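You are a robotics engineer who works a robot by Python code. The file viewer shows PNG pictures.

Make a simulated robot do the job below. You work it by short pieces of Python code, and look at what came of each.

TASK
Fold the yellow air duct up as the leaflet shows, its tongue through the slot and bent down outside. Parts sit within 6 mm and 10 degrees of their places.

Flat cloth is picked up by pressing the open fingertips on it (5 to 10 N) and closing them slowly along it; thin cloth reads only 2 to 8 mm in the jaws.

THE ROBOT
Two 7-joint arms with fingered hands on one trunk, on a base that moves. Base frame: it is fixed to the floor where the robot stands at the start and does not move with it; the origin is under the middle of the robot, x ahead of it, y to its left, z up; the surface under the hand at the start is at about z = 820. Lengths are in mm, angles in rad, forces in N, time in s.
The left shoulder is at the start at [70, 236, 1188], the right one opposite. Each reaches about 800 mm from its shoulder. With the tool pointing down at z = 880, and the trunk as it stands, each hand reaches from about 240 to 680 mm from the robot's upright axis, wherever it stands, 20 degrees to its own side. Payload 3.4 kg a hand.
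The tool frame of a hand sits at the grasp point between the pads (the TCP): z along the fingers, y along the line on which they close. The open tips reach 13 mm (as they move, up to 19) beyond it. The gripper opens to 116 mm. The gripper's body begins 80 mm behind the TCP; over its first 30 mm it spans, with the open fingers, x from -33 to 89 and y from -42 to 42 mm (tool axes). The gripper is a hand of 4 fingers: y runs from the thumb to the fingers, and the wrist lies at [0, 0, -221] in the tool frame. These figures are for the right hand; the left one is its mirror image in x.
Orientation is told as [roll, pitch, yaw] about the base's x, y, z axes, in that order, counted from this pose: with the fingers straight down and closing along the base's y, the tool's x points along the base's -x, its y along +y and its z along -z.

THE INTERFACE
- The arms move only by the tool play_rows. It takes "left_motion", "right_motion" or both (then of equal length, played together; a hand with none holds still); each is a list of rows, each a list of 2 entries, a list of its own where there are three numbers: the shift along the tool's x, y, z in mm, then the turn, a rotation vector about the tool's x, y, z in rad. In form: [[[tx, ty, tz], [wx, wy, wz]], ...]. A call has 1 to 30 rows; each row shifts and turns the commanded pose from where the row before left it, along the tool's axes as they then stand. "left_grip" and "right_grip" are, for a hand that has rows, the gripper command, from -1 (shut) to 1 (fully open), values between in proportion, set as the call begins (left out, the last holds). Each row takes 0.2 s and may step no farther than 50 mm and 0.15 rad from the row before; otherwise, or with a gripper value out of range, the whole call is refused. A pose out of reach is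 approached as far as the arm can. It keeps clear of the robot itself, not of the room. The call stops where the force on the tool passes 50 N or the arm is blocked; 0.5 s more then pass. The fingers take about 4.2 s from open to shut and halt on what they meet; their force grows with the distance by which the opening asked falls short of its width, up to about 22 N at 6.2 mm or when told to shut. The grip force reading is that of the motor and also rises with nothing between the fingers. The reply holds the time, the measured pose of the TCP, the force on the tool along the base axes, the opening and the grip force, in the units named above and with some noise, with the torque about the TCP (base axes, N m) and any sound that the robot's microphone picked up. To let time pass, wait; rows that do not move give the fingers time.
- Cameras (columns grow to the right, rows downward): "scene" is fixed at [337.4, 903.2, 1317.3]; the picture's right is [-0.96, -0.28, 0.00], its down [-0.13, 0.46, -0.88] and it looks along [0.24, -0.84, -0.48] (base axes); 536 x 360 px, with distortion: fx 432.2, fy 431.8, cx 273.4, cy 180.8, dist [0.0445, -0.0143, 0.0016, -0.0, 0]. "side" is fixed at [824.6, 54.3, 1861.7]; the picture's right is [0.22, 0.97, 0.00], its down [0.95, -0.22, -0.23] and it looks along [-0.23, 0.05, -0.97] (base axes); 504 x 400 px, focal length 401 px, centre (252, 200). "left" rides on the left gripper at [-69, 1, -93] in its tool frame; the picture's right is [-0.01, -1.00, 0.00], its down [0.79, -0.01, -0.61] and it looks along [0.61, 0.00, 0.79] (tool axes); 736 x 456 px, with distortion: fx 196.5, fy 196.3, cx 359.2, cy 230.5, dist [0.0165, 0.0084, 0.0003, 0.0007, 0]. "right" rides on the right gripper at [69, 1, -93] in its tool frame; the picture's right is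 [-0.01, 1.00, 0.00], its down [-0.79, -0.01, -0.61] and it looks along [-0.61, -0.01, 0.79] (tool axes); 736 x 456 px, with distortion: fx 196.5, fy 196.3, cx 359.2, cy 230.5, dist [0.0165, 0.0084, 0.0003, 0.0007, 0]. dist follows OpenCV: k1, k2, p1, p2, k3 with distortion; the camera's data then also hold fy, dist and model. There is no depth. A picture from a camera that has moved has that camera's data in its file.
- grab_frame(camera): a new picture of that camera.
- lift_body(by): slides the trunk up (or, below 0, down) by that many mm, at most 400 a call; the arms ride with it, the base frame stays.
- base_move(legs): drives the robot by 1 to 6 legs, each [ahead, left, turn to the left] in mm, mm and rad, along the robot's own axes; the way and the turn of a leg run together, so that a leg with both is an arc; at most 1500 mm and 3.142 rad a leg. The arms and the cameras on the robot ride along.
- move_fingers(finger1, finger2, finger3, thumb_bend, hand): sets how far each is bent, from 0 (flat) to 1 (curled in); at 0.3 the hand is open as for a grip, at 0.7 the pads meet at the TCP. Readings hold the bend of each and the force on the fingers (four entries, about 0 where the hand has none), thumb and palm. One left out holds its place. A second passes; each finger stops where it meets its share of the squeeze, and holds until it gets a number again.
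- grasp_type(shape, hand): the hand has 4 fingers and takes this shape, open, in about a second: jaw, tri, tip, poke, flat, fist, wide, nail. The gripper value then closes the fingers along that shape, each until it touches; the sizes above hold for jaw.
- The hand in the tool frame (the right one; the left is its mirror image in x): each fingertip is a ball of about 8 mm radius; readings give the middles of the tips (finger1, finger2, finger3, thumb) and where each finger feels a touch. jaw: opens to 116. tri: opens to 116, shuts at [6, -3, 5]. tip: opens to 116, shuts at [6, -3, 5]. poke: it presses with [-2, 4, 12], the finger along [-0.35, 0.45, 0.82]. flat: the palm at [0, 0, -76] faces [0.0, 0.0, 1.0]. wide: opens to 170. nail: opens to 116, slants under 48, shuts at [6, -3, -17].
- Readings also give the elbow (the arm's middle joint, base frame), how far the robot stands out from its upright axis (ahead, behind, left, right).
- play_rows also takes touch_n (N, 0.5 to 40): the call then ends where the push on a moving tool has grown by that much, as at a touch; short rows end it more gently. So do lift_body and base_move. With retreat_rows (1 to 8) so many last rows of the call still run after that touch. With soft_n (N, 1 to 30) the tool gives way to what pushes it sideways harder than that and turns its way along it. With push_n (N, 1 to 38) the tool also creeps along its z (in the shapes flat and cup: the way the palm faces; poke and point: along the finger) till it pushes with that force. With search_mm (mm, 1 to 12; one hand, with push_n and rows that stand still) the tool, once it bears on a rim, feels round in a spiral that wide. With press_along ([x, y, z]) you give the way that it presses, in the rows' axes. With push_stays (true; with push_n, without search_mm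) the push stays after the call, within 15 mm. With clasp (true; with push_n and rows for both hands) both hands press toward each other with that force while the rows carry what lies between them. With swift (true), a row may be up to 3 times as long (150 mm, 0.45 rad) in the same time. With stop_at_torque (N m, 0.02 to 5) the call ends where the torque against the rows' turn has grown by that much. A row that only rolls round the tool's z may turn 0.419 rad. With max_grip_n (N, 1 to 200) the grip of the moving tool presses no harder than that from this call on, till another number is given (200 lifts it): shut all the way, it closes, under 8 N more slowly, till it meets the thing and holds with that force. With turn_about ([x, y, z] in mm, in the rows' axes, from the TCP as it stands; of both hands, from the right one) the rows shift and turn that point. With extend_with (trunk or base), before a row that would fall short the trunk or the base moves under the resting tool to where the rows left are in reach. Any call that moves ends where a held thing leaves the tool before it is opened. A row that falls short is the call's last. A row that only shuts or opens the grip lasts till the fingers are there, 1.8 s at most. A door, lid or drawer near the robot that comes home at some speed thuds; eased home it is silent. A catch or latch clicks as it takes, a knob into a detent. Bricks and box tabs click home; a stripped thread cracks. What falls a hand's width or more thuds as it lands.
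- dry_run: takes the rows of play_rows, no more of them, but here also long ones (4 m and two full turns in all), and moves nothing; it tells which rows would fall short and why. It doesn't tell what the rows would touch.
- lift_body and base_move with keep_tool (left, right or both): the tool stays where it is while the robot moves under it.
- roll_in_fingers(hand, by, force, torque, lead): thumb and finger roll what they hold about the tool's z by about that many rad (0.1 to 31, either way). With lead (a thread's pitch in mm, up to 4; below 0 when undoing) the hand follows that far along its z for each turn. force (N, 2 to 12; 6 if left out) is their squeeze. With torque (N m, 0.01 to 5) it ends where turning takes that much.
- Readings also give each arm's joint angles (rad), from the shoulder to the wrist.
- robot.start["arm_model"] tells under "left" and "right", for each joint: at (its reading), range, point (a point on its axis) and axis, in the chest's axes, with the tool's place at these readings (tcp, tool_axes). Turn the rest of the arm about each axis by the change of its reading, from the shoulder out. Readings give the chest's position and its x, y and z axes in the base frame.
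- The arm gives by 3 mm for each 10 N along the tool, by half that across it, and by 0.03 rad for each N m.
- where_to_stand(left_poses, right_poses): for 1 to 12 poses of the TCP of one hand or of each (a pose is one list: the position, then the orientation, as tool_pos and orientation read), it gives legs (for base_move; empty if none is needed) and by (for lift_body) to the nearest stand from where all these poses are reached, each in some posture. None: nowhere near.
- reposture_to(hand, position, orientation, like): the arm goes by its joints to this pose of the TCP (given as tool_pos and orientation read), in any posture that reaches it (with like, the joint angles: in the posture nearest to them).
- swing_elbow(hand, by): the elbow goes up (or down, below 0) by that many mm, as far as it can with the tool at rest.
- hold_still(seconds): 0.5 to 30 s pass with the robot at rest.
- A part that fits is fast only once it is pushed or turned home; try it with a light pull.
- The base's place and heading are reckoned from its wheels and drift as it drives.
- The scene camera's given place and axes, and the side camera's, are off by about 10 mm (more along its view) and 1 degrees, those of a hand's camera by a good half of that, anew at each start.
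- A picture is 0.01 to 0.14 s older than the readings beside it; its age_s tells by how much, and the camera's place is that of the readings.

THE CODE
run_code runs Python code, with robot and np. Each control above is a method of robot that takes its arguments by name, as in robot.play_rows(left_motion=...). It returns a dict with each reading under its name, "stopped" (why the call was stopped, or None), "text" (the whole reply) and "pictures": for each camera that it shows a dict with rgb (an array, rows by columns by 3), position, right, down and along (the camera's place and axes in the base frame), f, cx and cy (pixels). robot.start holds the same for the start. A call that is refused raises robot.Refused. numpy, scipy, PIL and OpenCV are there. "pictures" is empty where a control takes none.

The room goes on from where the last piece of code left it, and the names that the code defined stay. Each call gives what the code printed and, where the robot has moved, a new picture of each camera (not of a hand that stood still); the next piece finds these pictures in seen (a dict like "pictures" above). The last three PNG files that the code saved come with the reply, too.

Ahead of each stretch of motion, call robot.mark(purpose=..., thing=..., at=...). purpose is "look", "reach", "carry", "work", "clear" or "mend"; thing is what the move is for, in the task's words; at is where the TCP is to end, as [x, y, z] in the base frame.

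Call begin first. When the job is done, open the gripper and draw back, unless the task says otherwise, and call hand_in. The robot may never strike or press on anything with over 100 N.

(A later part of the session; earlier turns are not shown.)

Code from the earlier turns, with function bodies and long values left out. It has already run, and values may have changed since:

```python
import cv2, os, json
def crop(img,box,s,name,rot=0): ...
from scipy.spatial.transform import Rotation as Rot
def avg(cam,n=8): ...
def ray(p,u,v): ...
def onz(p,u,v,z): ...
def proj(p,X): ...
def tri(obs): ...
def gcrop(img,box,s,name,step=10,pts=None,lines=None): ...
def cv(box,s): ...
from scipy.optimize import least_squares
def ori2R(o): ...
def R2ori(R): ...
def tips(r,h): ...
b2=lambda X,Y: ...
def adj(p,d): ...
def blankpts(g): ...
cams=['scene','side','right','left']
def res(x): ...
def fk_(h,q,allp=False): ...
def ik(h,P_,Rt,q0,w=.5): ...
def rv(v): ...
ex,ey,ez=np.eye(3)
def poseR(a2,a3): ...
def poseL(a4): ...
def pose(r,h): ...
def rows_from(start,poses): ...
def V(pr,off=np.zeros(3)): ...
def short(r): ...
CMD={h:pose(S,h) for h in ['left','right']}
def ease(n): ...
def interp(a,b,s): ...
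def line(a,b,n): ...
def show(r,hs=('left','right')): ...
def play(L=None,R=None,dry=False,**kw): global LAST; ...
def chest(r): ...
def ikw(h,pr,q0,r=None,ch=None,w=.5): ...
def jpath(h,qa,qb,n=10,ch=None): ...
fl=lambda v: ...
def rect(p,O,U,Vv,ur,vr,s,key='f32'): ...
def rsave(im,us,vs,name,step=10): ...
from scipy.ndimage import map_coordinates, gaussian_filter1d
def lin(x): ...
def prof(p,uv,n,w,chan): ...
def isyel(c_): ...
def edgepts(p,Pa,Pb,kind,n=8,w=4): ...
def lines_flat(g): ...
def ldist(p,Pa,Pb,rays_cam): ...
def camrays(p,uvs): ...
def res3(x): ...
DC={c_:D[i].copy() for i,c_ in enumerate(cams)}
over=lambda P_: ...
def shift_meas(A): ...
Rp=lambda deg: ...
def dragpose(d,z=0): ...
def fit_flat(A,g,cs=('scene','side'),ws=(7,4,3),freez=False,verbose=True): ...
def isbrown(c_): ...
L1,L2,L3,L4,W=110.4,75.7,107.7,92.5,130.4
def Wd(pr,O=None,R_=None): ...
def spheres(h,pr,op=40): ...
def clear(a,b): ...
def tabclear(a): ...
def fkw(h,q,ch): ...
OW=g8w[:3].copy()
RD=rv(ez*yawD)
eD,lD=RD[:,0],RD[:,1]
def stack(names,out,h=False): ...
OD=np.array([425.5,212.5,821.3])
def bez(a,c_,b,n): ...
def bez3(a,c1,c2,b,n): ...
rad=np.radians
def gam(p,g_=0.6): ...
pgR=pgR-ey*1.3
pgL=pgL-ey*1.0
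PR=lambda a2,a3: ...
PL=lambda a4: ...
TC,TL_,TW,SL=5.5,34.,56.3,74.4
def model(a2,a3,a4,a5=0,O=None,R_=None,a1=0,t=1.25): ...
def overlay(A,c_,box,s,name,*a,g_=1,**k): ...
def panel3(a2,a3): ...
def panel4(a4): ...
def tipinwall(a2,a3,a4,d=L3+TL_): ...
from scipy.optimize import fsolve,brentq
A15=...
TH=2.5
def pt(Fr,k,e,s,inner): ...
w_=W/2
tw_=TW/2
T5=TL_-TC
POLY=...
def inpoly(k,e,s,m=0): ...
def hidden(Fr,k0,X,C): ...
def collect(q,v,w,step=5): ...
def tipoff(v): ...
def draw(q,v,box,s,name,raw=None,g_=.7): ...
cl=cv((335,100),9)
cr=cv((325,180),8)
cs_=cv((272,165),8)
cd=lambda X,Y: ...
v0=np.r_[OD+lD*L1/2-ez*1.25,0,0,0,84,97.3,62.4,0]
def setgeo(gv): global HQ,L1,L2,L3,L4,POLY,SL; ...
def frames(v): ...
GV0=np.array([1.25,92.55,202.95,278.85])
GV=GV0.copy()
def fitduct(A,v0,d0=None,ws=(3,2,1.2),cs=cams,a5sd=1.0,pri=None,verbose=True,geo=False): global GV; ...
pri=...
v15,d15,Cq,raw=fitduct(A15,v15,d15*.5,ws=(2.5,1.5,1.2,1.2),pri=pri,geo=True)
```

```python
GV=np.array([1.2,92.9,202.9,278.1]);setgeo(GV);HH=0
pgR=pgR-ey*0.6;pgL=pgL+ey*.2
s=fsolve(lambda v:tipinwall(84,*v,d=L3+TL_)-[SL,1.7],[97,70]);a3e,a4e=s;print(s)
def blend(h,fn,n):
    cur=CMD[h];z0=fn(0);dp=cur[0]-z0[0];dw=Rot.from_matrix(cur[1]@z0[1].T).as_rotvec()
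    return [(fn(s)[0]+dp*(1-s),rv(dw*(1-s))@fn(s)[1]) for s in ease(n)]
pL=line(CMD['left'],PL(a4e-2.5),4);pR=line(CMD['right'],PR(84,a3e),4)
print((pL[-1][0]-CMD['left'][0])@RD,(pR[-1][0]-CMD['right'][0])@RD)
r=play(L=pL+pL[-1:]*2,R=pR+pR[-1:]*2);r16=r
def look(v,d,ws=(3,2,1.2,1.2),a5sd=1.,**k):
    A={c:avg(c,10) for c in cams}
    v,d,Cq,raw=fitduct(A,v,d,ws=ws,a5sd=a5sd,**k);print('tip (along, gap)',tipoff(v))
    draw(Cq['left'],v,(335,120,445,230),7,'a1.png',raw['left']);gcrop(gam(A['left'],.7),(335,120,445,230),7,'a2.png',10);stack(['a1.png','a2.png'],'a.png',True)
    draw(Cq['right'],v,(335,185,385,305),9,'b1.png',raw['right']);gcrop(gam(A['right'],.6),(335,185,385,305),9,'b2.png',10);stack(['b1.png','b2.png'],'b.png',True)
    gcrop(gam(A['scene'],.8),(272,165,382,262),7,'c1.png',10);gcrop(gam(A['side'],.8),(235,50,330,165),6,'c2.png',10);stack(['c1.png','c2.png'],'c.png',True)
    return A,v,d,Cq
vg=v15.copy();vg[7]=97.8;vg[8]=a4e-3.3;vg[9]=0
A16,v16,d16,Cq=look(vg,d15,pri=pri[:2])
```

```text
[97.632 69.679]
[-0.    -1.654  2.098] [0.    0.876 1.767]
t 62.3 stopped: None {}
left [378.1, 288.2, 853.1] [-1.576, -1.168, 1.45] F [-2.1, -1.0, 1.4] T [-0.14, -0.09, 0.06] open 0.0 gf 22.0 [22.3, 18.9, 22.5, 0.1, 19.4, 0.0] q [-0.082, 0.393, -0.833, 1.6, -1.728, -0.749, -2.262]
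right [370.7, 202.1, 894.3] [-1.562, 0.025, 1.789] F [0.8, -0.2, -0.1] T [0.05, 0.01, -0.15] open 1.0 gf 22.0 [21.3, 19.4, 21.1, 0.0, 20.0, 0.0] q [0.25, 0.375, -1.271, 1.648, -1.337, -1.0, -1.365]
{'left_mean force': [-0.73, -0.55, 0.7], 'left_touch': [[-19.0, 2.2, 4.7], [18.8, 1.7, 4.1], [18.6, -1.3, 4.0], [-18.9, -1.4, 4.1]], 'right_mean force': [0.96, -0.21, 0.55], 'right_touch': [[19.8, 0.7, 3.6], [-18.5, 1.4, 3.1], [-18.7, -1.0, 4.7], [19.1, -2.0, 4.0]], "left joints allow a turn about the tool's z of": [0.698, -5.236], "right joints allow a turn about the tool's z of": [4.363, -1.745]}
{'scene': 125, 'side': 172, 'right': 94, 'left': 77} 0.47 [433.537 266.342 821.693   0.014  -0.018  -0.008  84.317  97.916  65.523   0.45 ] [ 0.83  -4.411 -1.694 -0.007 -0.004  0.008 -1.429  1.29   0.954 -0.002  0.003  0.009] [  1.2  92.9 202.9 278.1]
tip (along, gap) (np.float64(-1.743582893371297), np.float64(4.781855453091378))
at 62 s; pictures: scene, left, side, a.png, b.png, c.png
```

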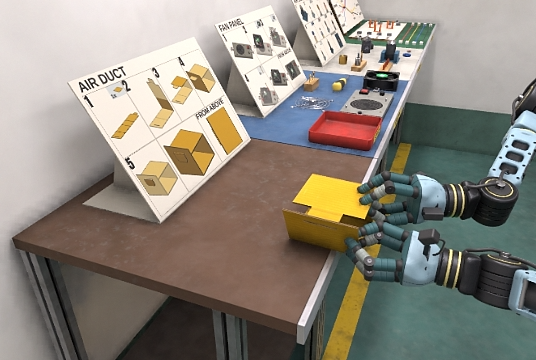

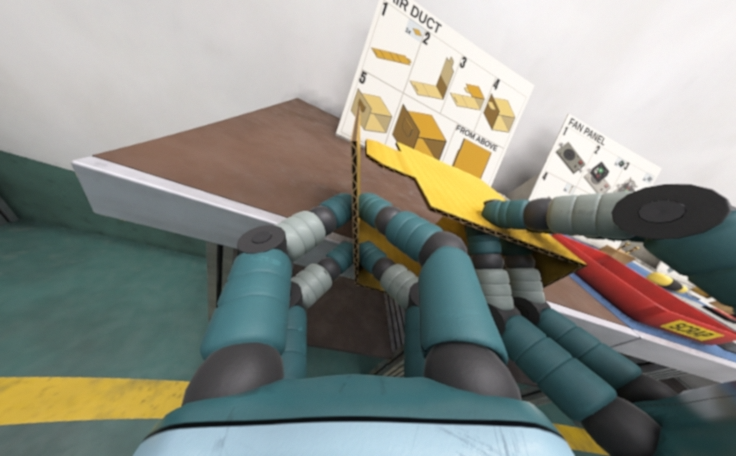

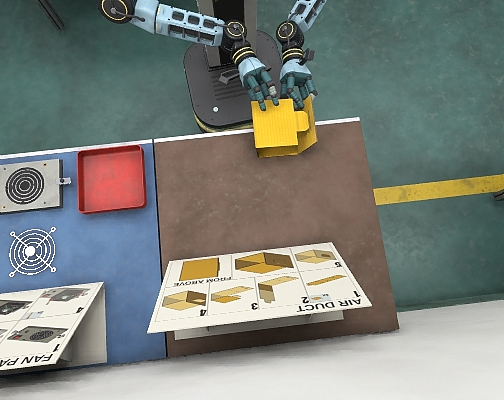

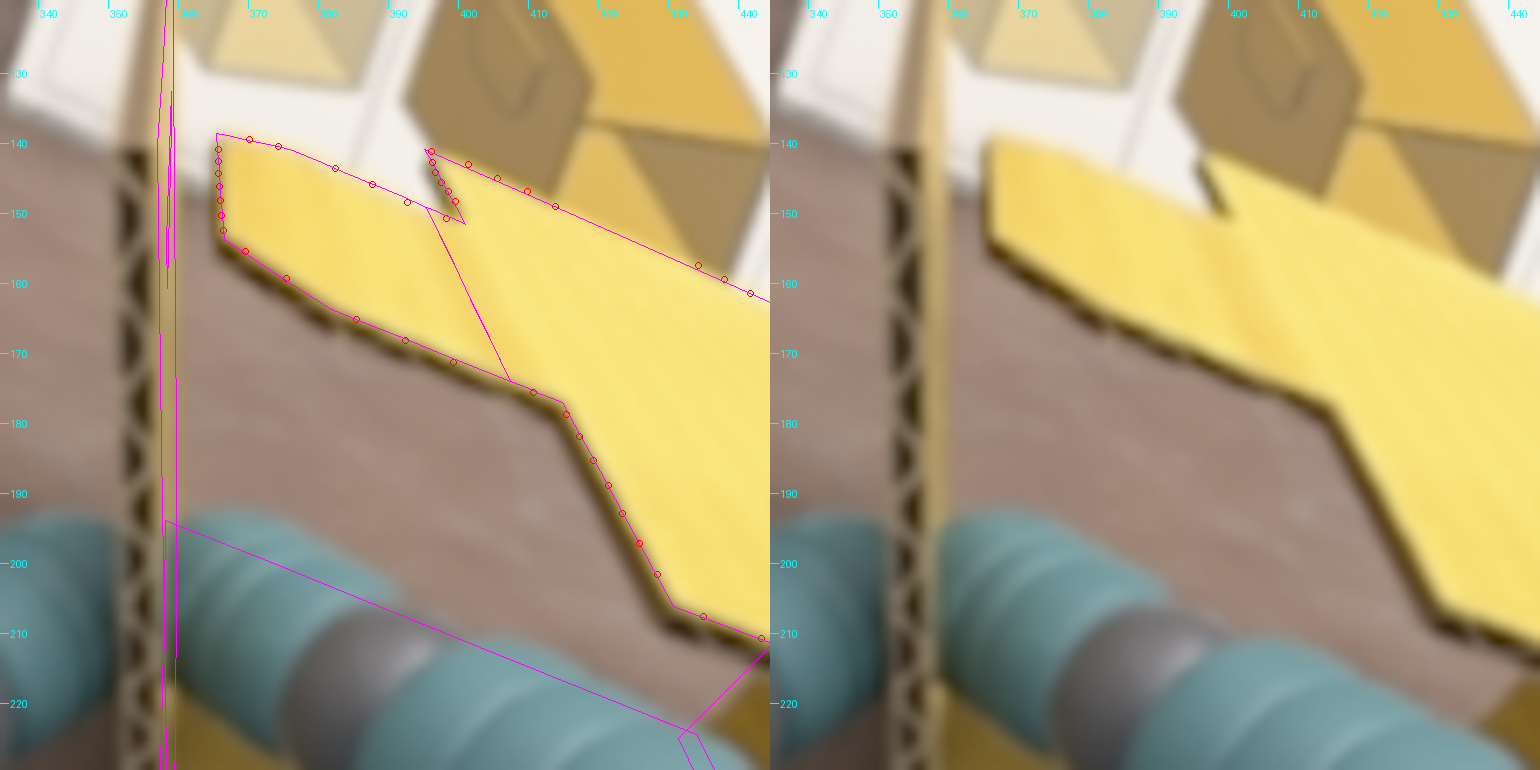

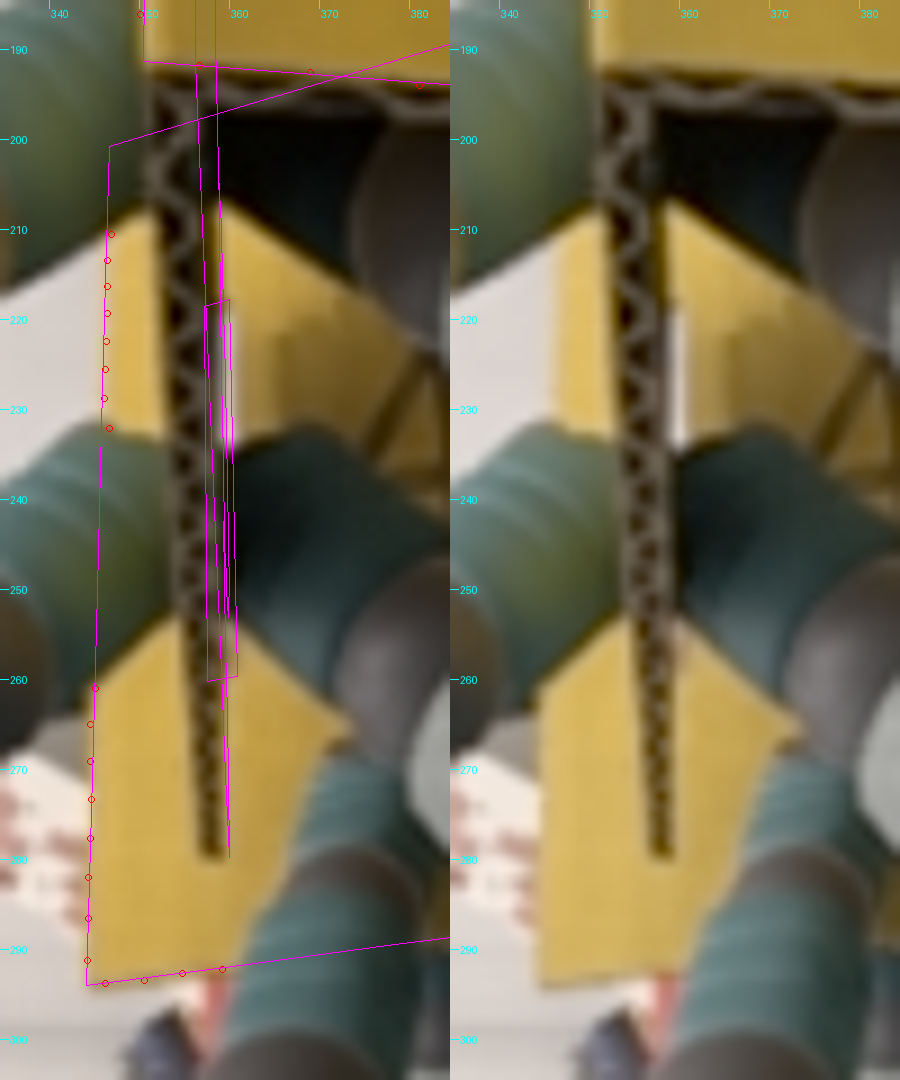

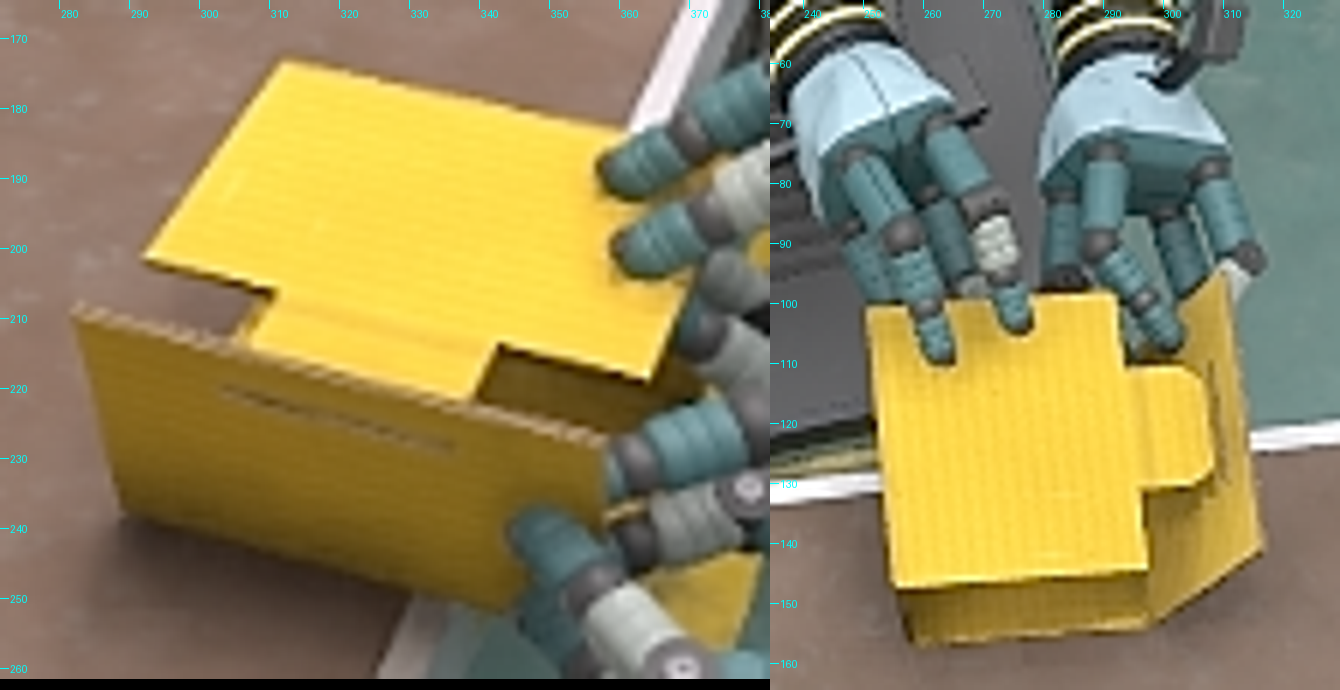

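```python
def a3thru(a2,a4):
    o4,R4=panel4(rad(a4));sl=o4+R4@(ey*SL);o,_=panel3(rad(a2),0);d=sl-o
    return 180-a2-np.degrees(np.arctan2(d[2],d[1]))
print([round(a3thru(84,a),2) for a in (70,71,72,74,76,80)],a3thru(90,90))
a4l=[68,69,70,71,72,73,74,75,76,76,76]
pL=[PL(a) for a in a4l];pR=[PR(84,min(a3e,a3thru(84,a-.7))) for a in a4l]
r=play(L=pL,R=pR);r17=r
vg=v16.copy();vg[7]=97.3;vg[8]=74.3;vg[9]=0
A17,v17,d17,Cq=look(vg,d16,pri=pri[:2],a5sd=5)
```

```text
[np.float64(97.8), np.float64(97.64), np.float64(97.48), np.float64(97.19), np.float64(96.93), np.float64(96.49)] 90.20834737080621
t 64.6 stopped: None {}
left [376.7, 286.1, 855.4] [-1.577, -1.318, 1.454] F [-1.3, 6.7, 0.2] T [-0.34, -0.01, 0.04] open 0.0 gf 22.2 [24.8, 18.9, 23.0, 0.0, 15.4, 0.1] q [-0.091, 0.377, -0.824, 1.606, -1.73, -0.745, -2.429]
right [370.4, 200.2, 894.1] [-1.563, 0.014, 1.787] F [0.4, -5.8, 0.2] T [0.06, 0.03, -0.16] open 1.0 gf 22.4 [21.9, 19.2, 21.5, 0.0, 20.0, 0.0] q [0.248, 0.382, -1.267, 1.656, -1.335, -0.998, -1.356]
{'left_mean force': [-0.78, 5.94, 0.19], 'left_touch': [[-19.7, 3.6, 4.2], [18.4, 0.8, 3.7], [19.1, -1.7, 3.6], [-18.1, 0.1, 3.6]], 'right_mean force': [-0.09, -6.18, 0.73], 'right_touch': [[18.9, 1.6, 4.5], [-19.4, 0.5, 3.5], [-18.9, -2.1, 3.4], [18.2, -2.0, 4.6]], "left joints allow a turn about the tool's z of": [0.524, -5.411], "right joints allow a turn about the tool's z of": [4.363, -1.745]}
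{'scene': 126, 'side': 171, 'right': 82, 'left': 72} 0.54 [433.065 267.039 821.516   0.014  -0.011  -0.011  82.063  99.525  71.246   3.428] [ 1.677 -5.019 -1.725 -0.006 -0.006  0.006 -5.898  0.338  2.31  -0.004  0.02   0.007] [  1.2  92.9 202.9 278.1]
tip (along, gap) (np.float64(-2.6706217497951457), np.float64(0.21242454750089346))
at 65 s; pictures: scene, left, side, a.png, b.png, c.png
```

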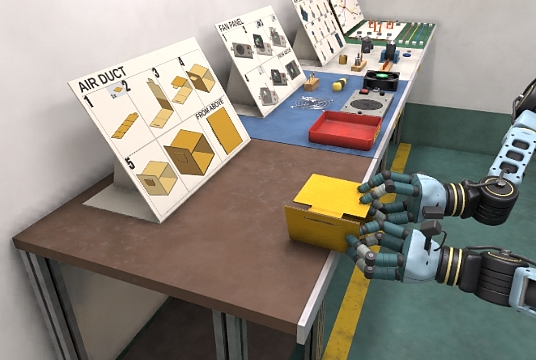

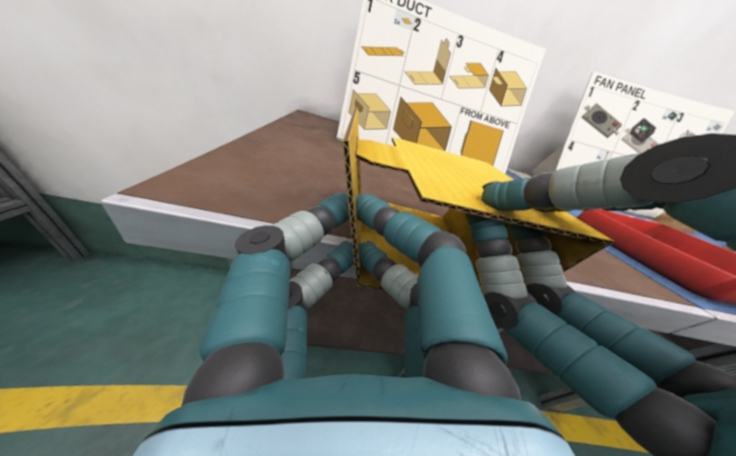

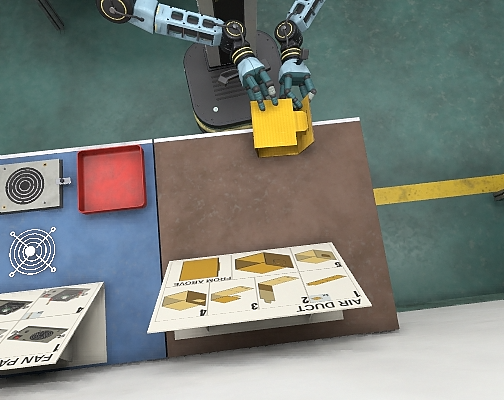

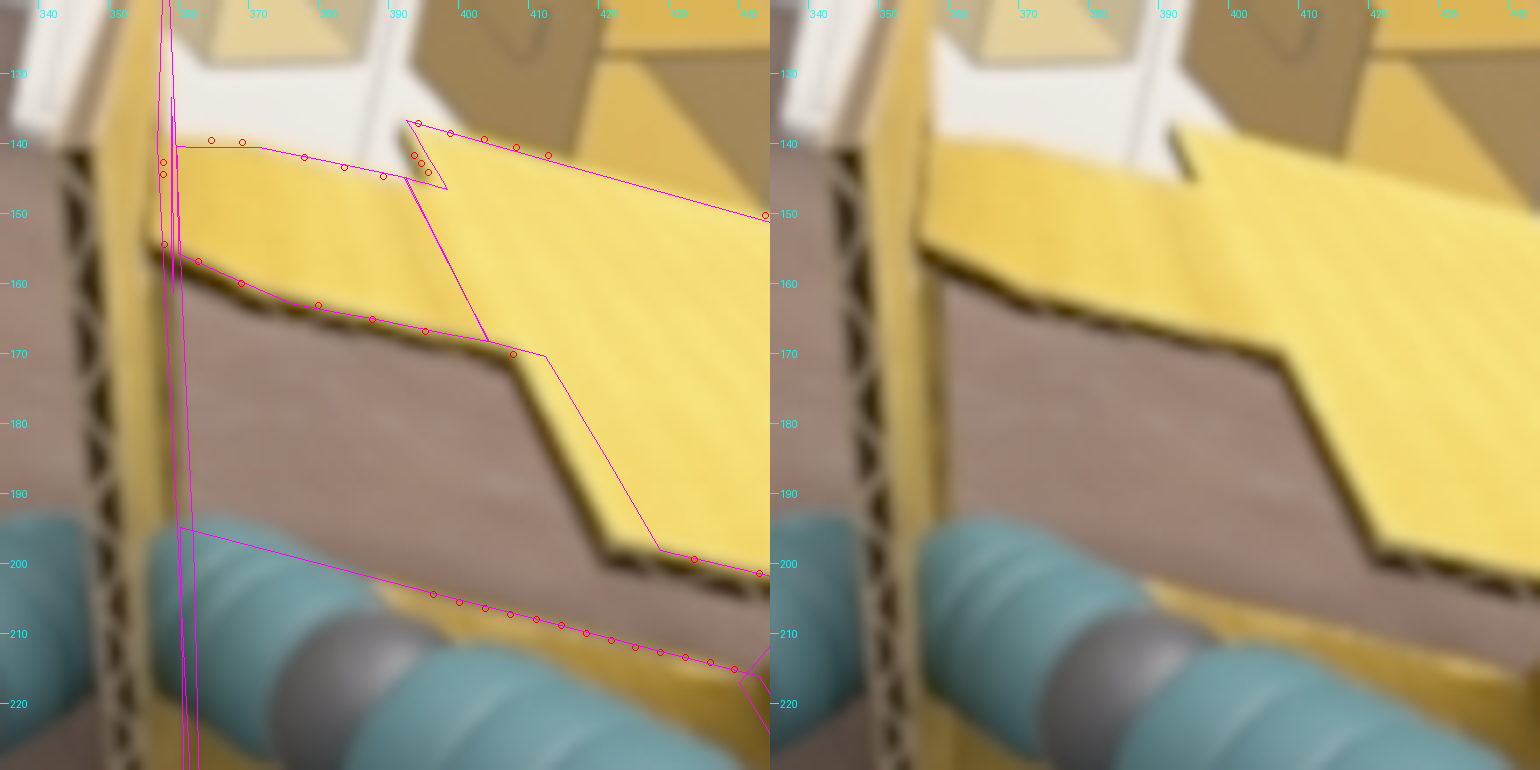

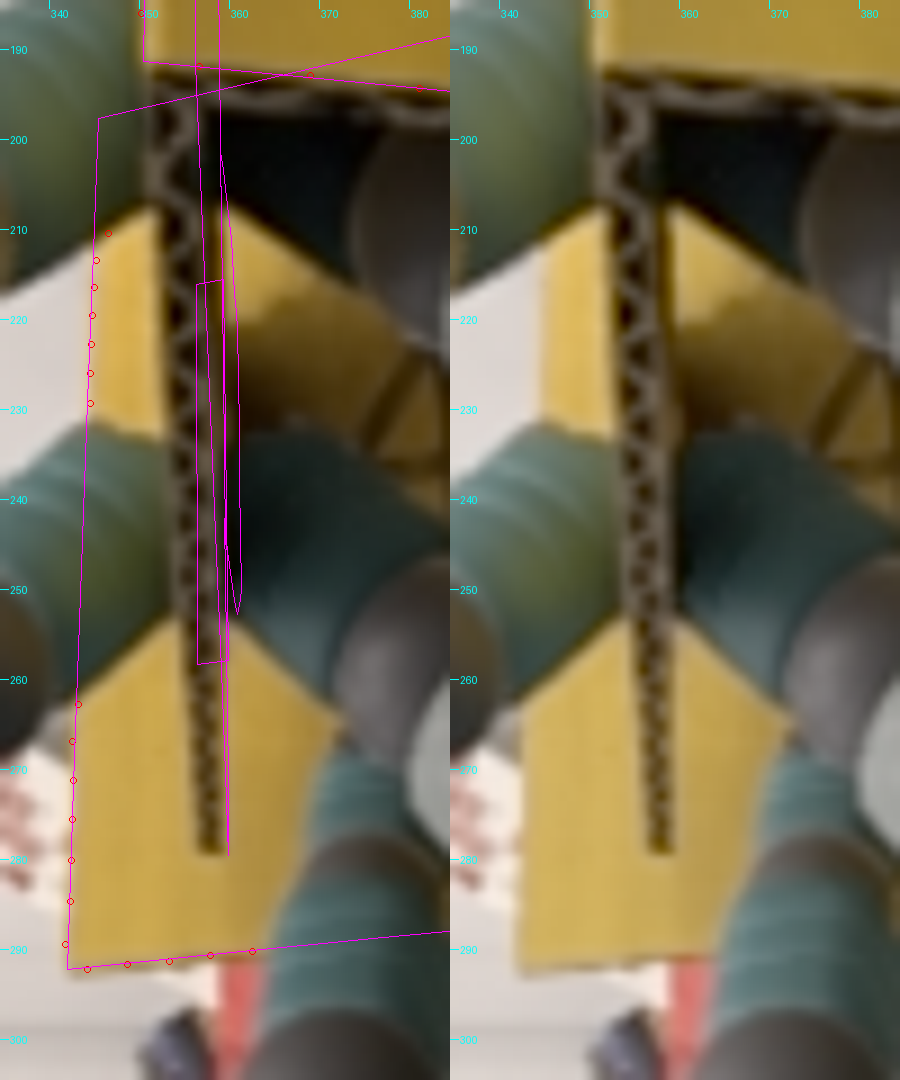

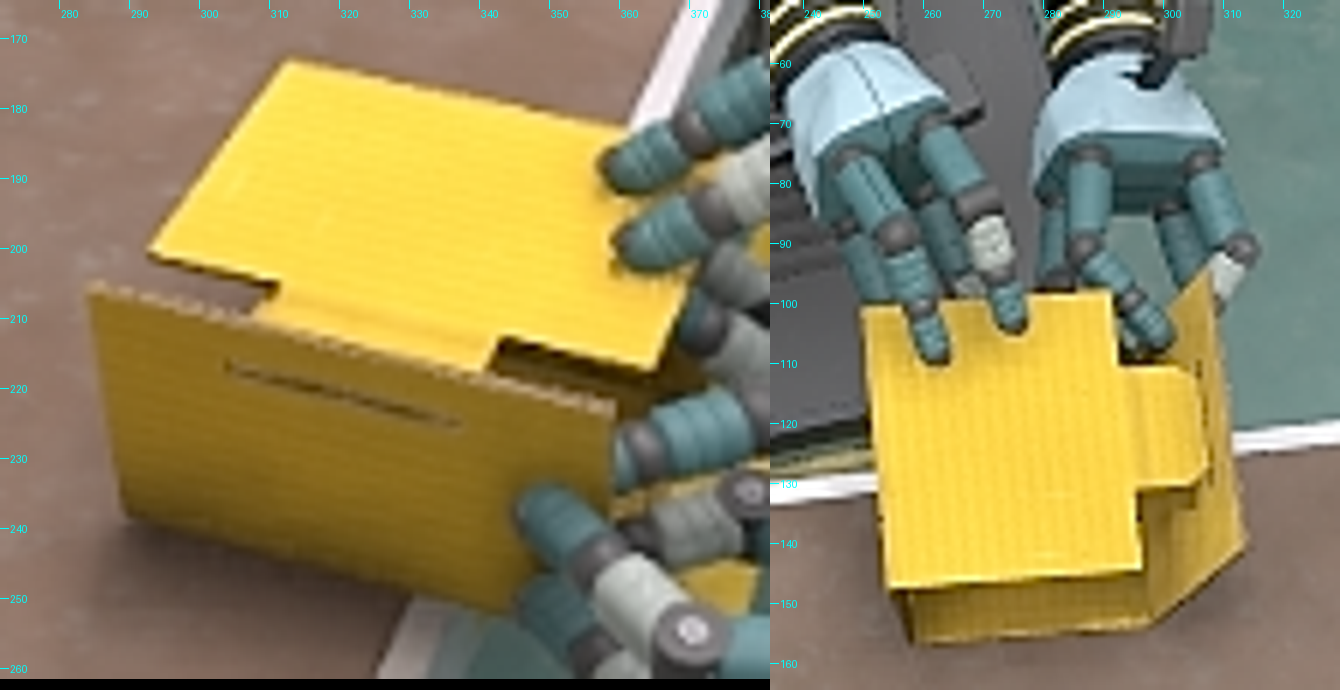

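```python
robot.mark(purpose='mend',thing='yellow air duct, tongue and slot',at=fl(PL(69)[0]))
r=play(L=[PL(a) for a in (75,73,71,69.8,69,69,69)],R=[PR(84,97.0)]*7);r18=r
vg=v16.copy();vg[7]=97.4;vg[8]=67.8;vg[9]=0
A18,v18,d18,Cq=look(vg,d16,a5sd=5,ws=(4,3,2,1.2,1.2))
```

```text
t 66.1 stopped: None {}
left [377.2, 288.5, 854.5] [-1.577, -1.204, 1.449] F [-0.8, 0.4, -0.2] T [-0.12, -0.08, 0.03] open 0.3 gf 22.2 [20.8, 20.2, 22.2, 0.0, 19.2, 0.1] q [-0.087, 0.391, -0.829, 1.606, -1.726, -0.749, -2.306]
right [368.7, 202.0, 894.1] [-1.562, 0.015, 1.79] F [0.6, 0.1, 1.9] T [-0.03, 0.0, -0.15] open 1.0 gf 22.7 [20.3, 19.8, 20.9, 0.0, 21.0, 0.1] q [0.248, 0.379, -1.271, 1.653, -1.337, -0.997, -1.356]
{'left_mean force': [-0.95, 0.22, 0.02], 'left_touch': [[-19.1, 2.0, 2.9], [18.2, 1.4, 4.6], [19.1, -1.4, 4.6], [-18.3, -1.1, 4.3]], 'right_mean force': [1.06, 0.16, 1.59], 'right_touch': [[18.6, 1.0, 3.8], [-18.9, 1.9, 3.6], [-19.2, -1.6, 3.5], [18.9, -1.4, 4.7]], "left joints allow a turn about the tool's z of": [0.698, -5.236], "right joints allow a turn about the tool's z of": [4.363, -1.745]}
{'scene': 127, 'side': 172, 'right': 92, 'left': 77} 0.45 [432.329 267.251 821.901   0.018  -0.014  -0.004  83.922  98.28   66.34    1.751] [ 1.471 -2.806 -1.991 -0.008 -0.009  0.006 -1.627  1.358  2.461  0.001  0.003  0.006] [  1.2  92.9 202.9 278.1]
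tip (along, gap) (np.float64(-2.45340100403007), np.float64(3.9956729047130084))
at 66 s; pictures: scene, left, side, a.png, b.png, c.png
```

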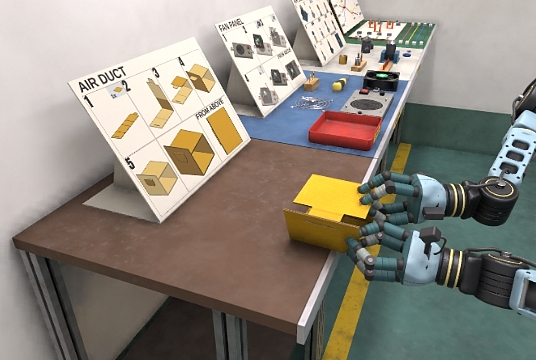

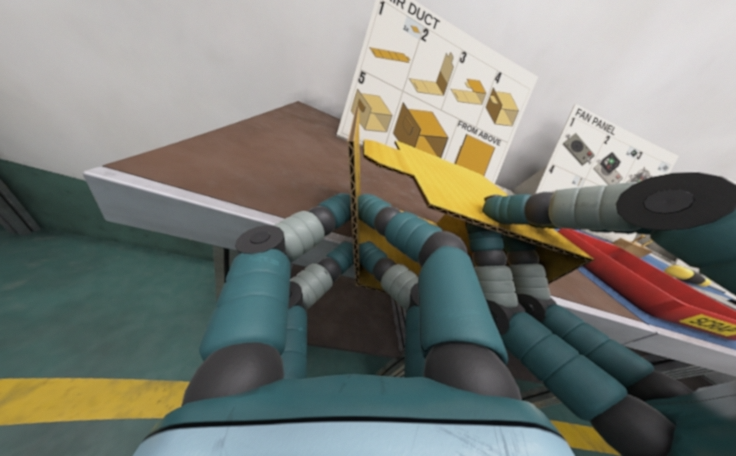

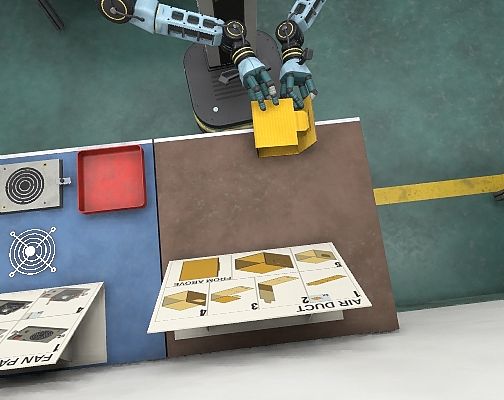

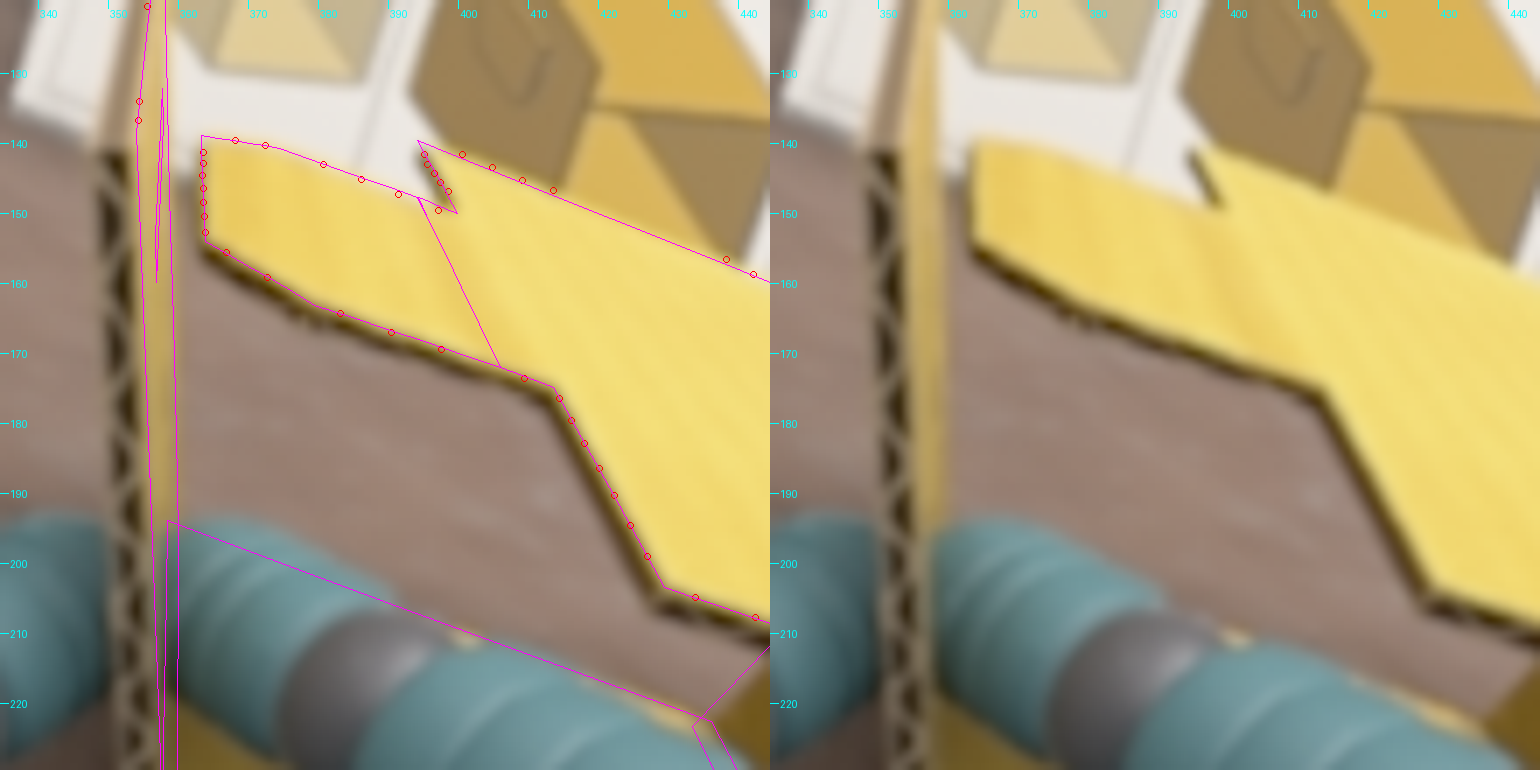

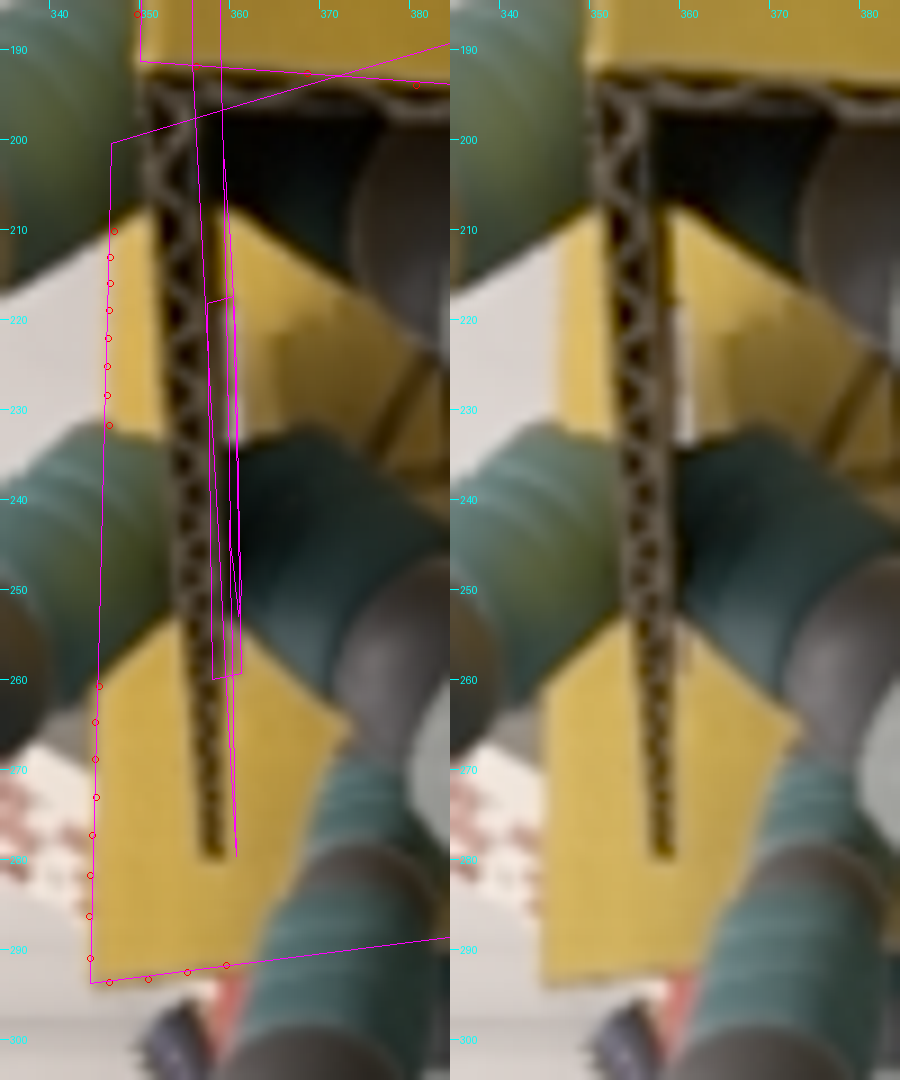

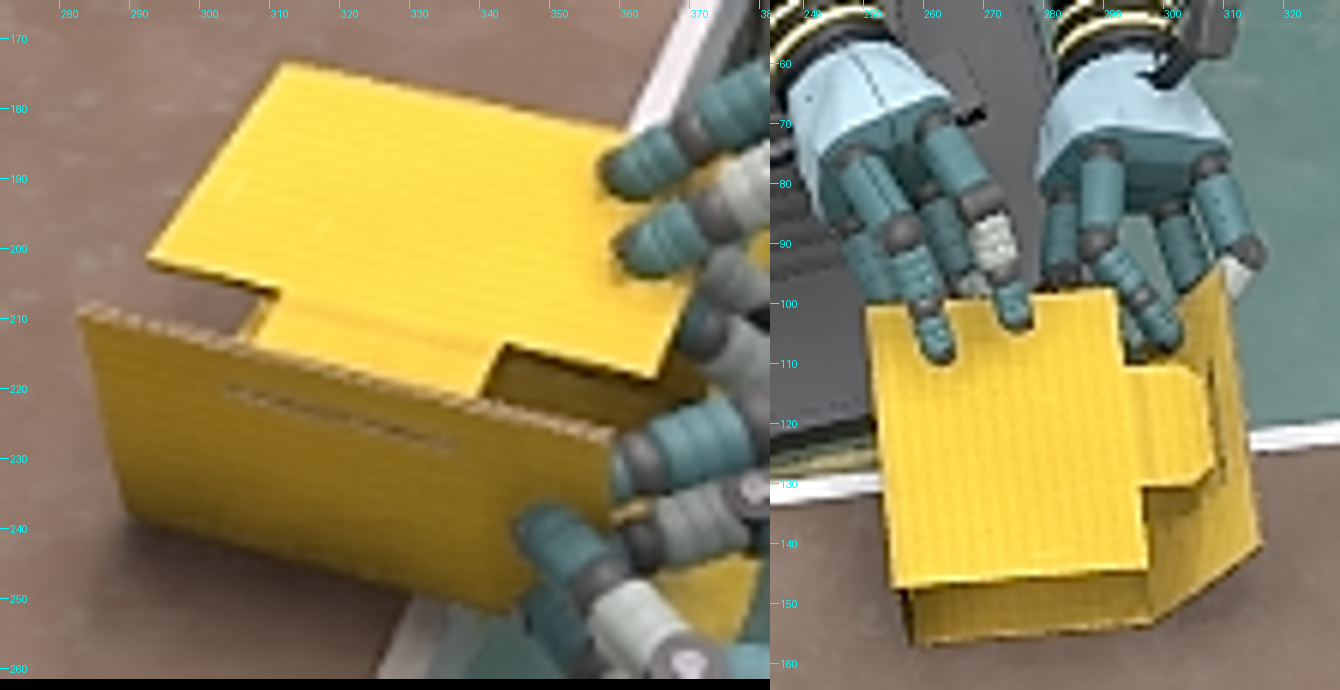

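```python
for A in (A15,A16,A18):
    B=A['right']['f32'][222:231,355:366,2].mean(0);wh=A['right']['f32'][222:229,338:342,2].mean();print(B.round(),wh.round(),((B-25).clip(0).sum()/(wh-25)).round(2),((B/wh)**2.2).sum().round(2))
r=play(L=[PL(a) for a in (69.5,70.4,71.2,71.2)],R=[PR(84,a) for a in (96.6,96.2,96.15,96.15)]);r19=r
vg=v18.copy();vg[7]-=.8;vg[8]+=2.2
A19,v19,d19,Cq=look(vg,d18,a5sd=5,ws=(3,2,1.2,1.2))
B=A19['right']['f32'][222:231,355:366,2].mean(0);wh=A19['right']['f32'][222:229,338:342,2].mean();print(B.round(),wh.round(),((B-25).clip(0).sum()/(wh-25)).round(2),((B/wh)**2.2).sum().round(2))
```

```text
[ 10.  18.  21.  10.  18.  73. 125.  83.  55.  49.  48.] 180.0 1.82 0.97
[ 10.  14.  23.  23.  73. 136.  77.  43.  36.  31.  23.] 181.0 1.58 0.95
[ 9. 14. 22. 16. 21. 61. 82. 50. 34. 27. 19.] 177.0 0.85 0.42
t 67.1 stopped: None {}
left [377.6, 286.4, 856.2] [-1.582, -1.239, 1.454] F [-1.0, 1.8, -0.1] T [-0.07, -0.06, 0.05] open 0.3 gf 22.3 [20.7, 20.9, 21.8, 0.1, 19.1, 0.0] q [-0.087, 0.389, -0.829, 1.606, -1.73, -0.745, -2.34]
right [369.1, 200.9, 895.3] [-1.569, 0.005, 1.786] F [1.1, -0.6, 0.9] T [0.03, 0.04, -0.1] open 1.0 gf 22.5 [21.0, 19.7, 21.0, 0.0, 20.5, 0.0] q [0.248, 0.377, -1.271, 1.649, -1.347, -1.0, -1.339]
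{'left_touch': [[-18.2, 2.1, 3.6], [17.6, 0.6, 3.7], [18.5, -1.7, 3.9], [-17.7, -1.4, 4.5]], 'right_touch': [[19.6, 1.2, 4.0], [-19.5, 2.2, 4.0], [-19.2, -1.0, 4.4], [18.9, -2.3, 3.7]], "left joints allow a turn about the tool's z of": [0.698, -5.236], "right joints allow a turn about the tool's z of": [4.363, -1.745]}
{'scene': 127, 'side': 172, 'right': 95, 'left': 80} 0.47 [432.625 267.087 822.312   0.021  -0.015  -0.007  83.863  97.84   67.943   1.31 ] [ 1.068 -3.973 -1.352 -0.004 -0.006  0.006 -1.466  0.398  1.313 -0.001  0.002  0.004] [  1.2  92.9 202.9 278.1]
tip (along, gap) (np.float64(-0.9953103631224565), np.float64(2.5280930888150275))
[ 10.  14.  23.  16.  20.  83. 148.  73.  23.  15.  14.] 183.0 1.45 0.98
at 67 s; pictures: scene, side, a.png, b.png, c.png
```

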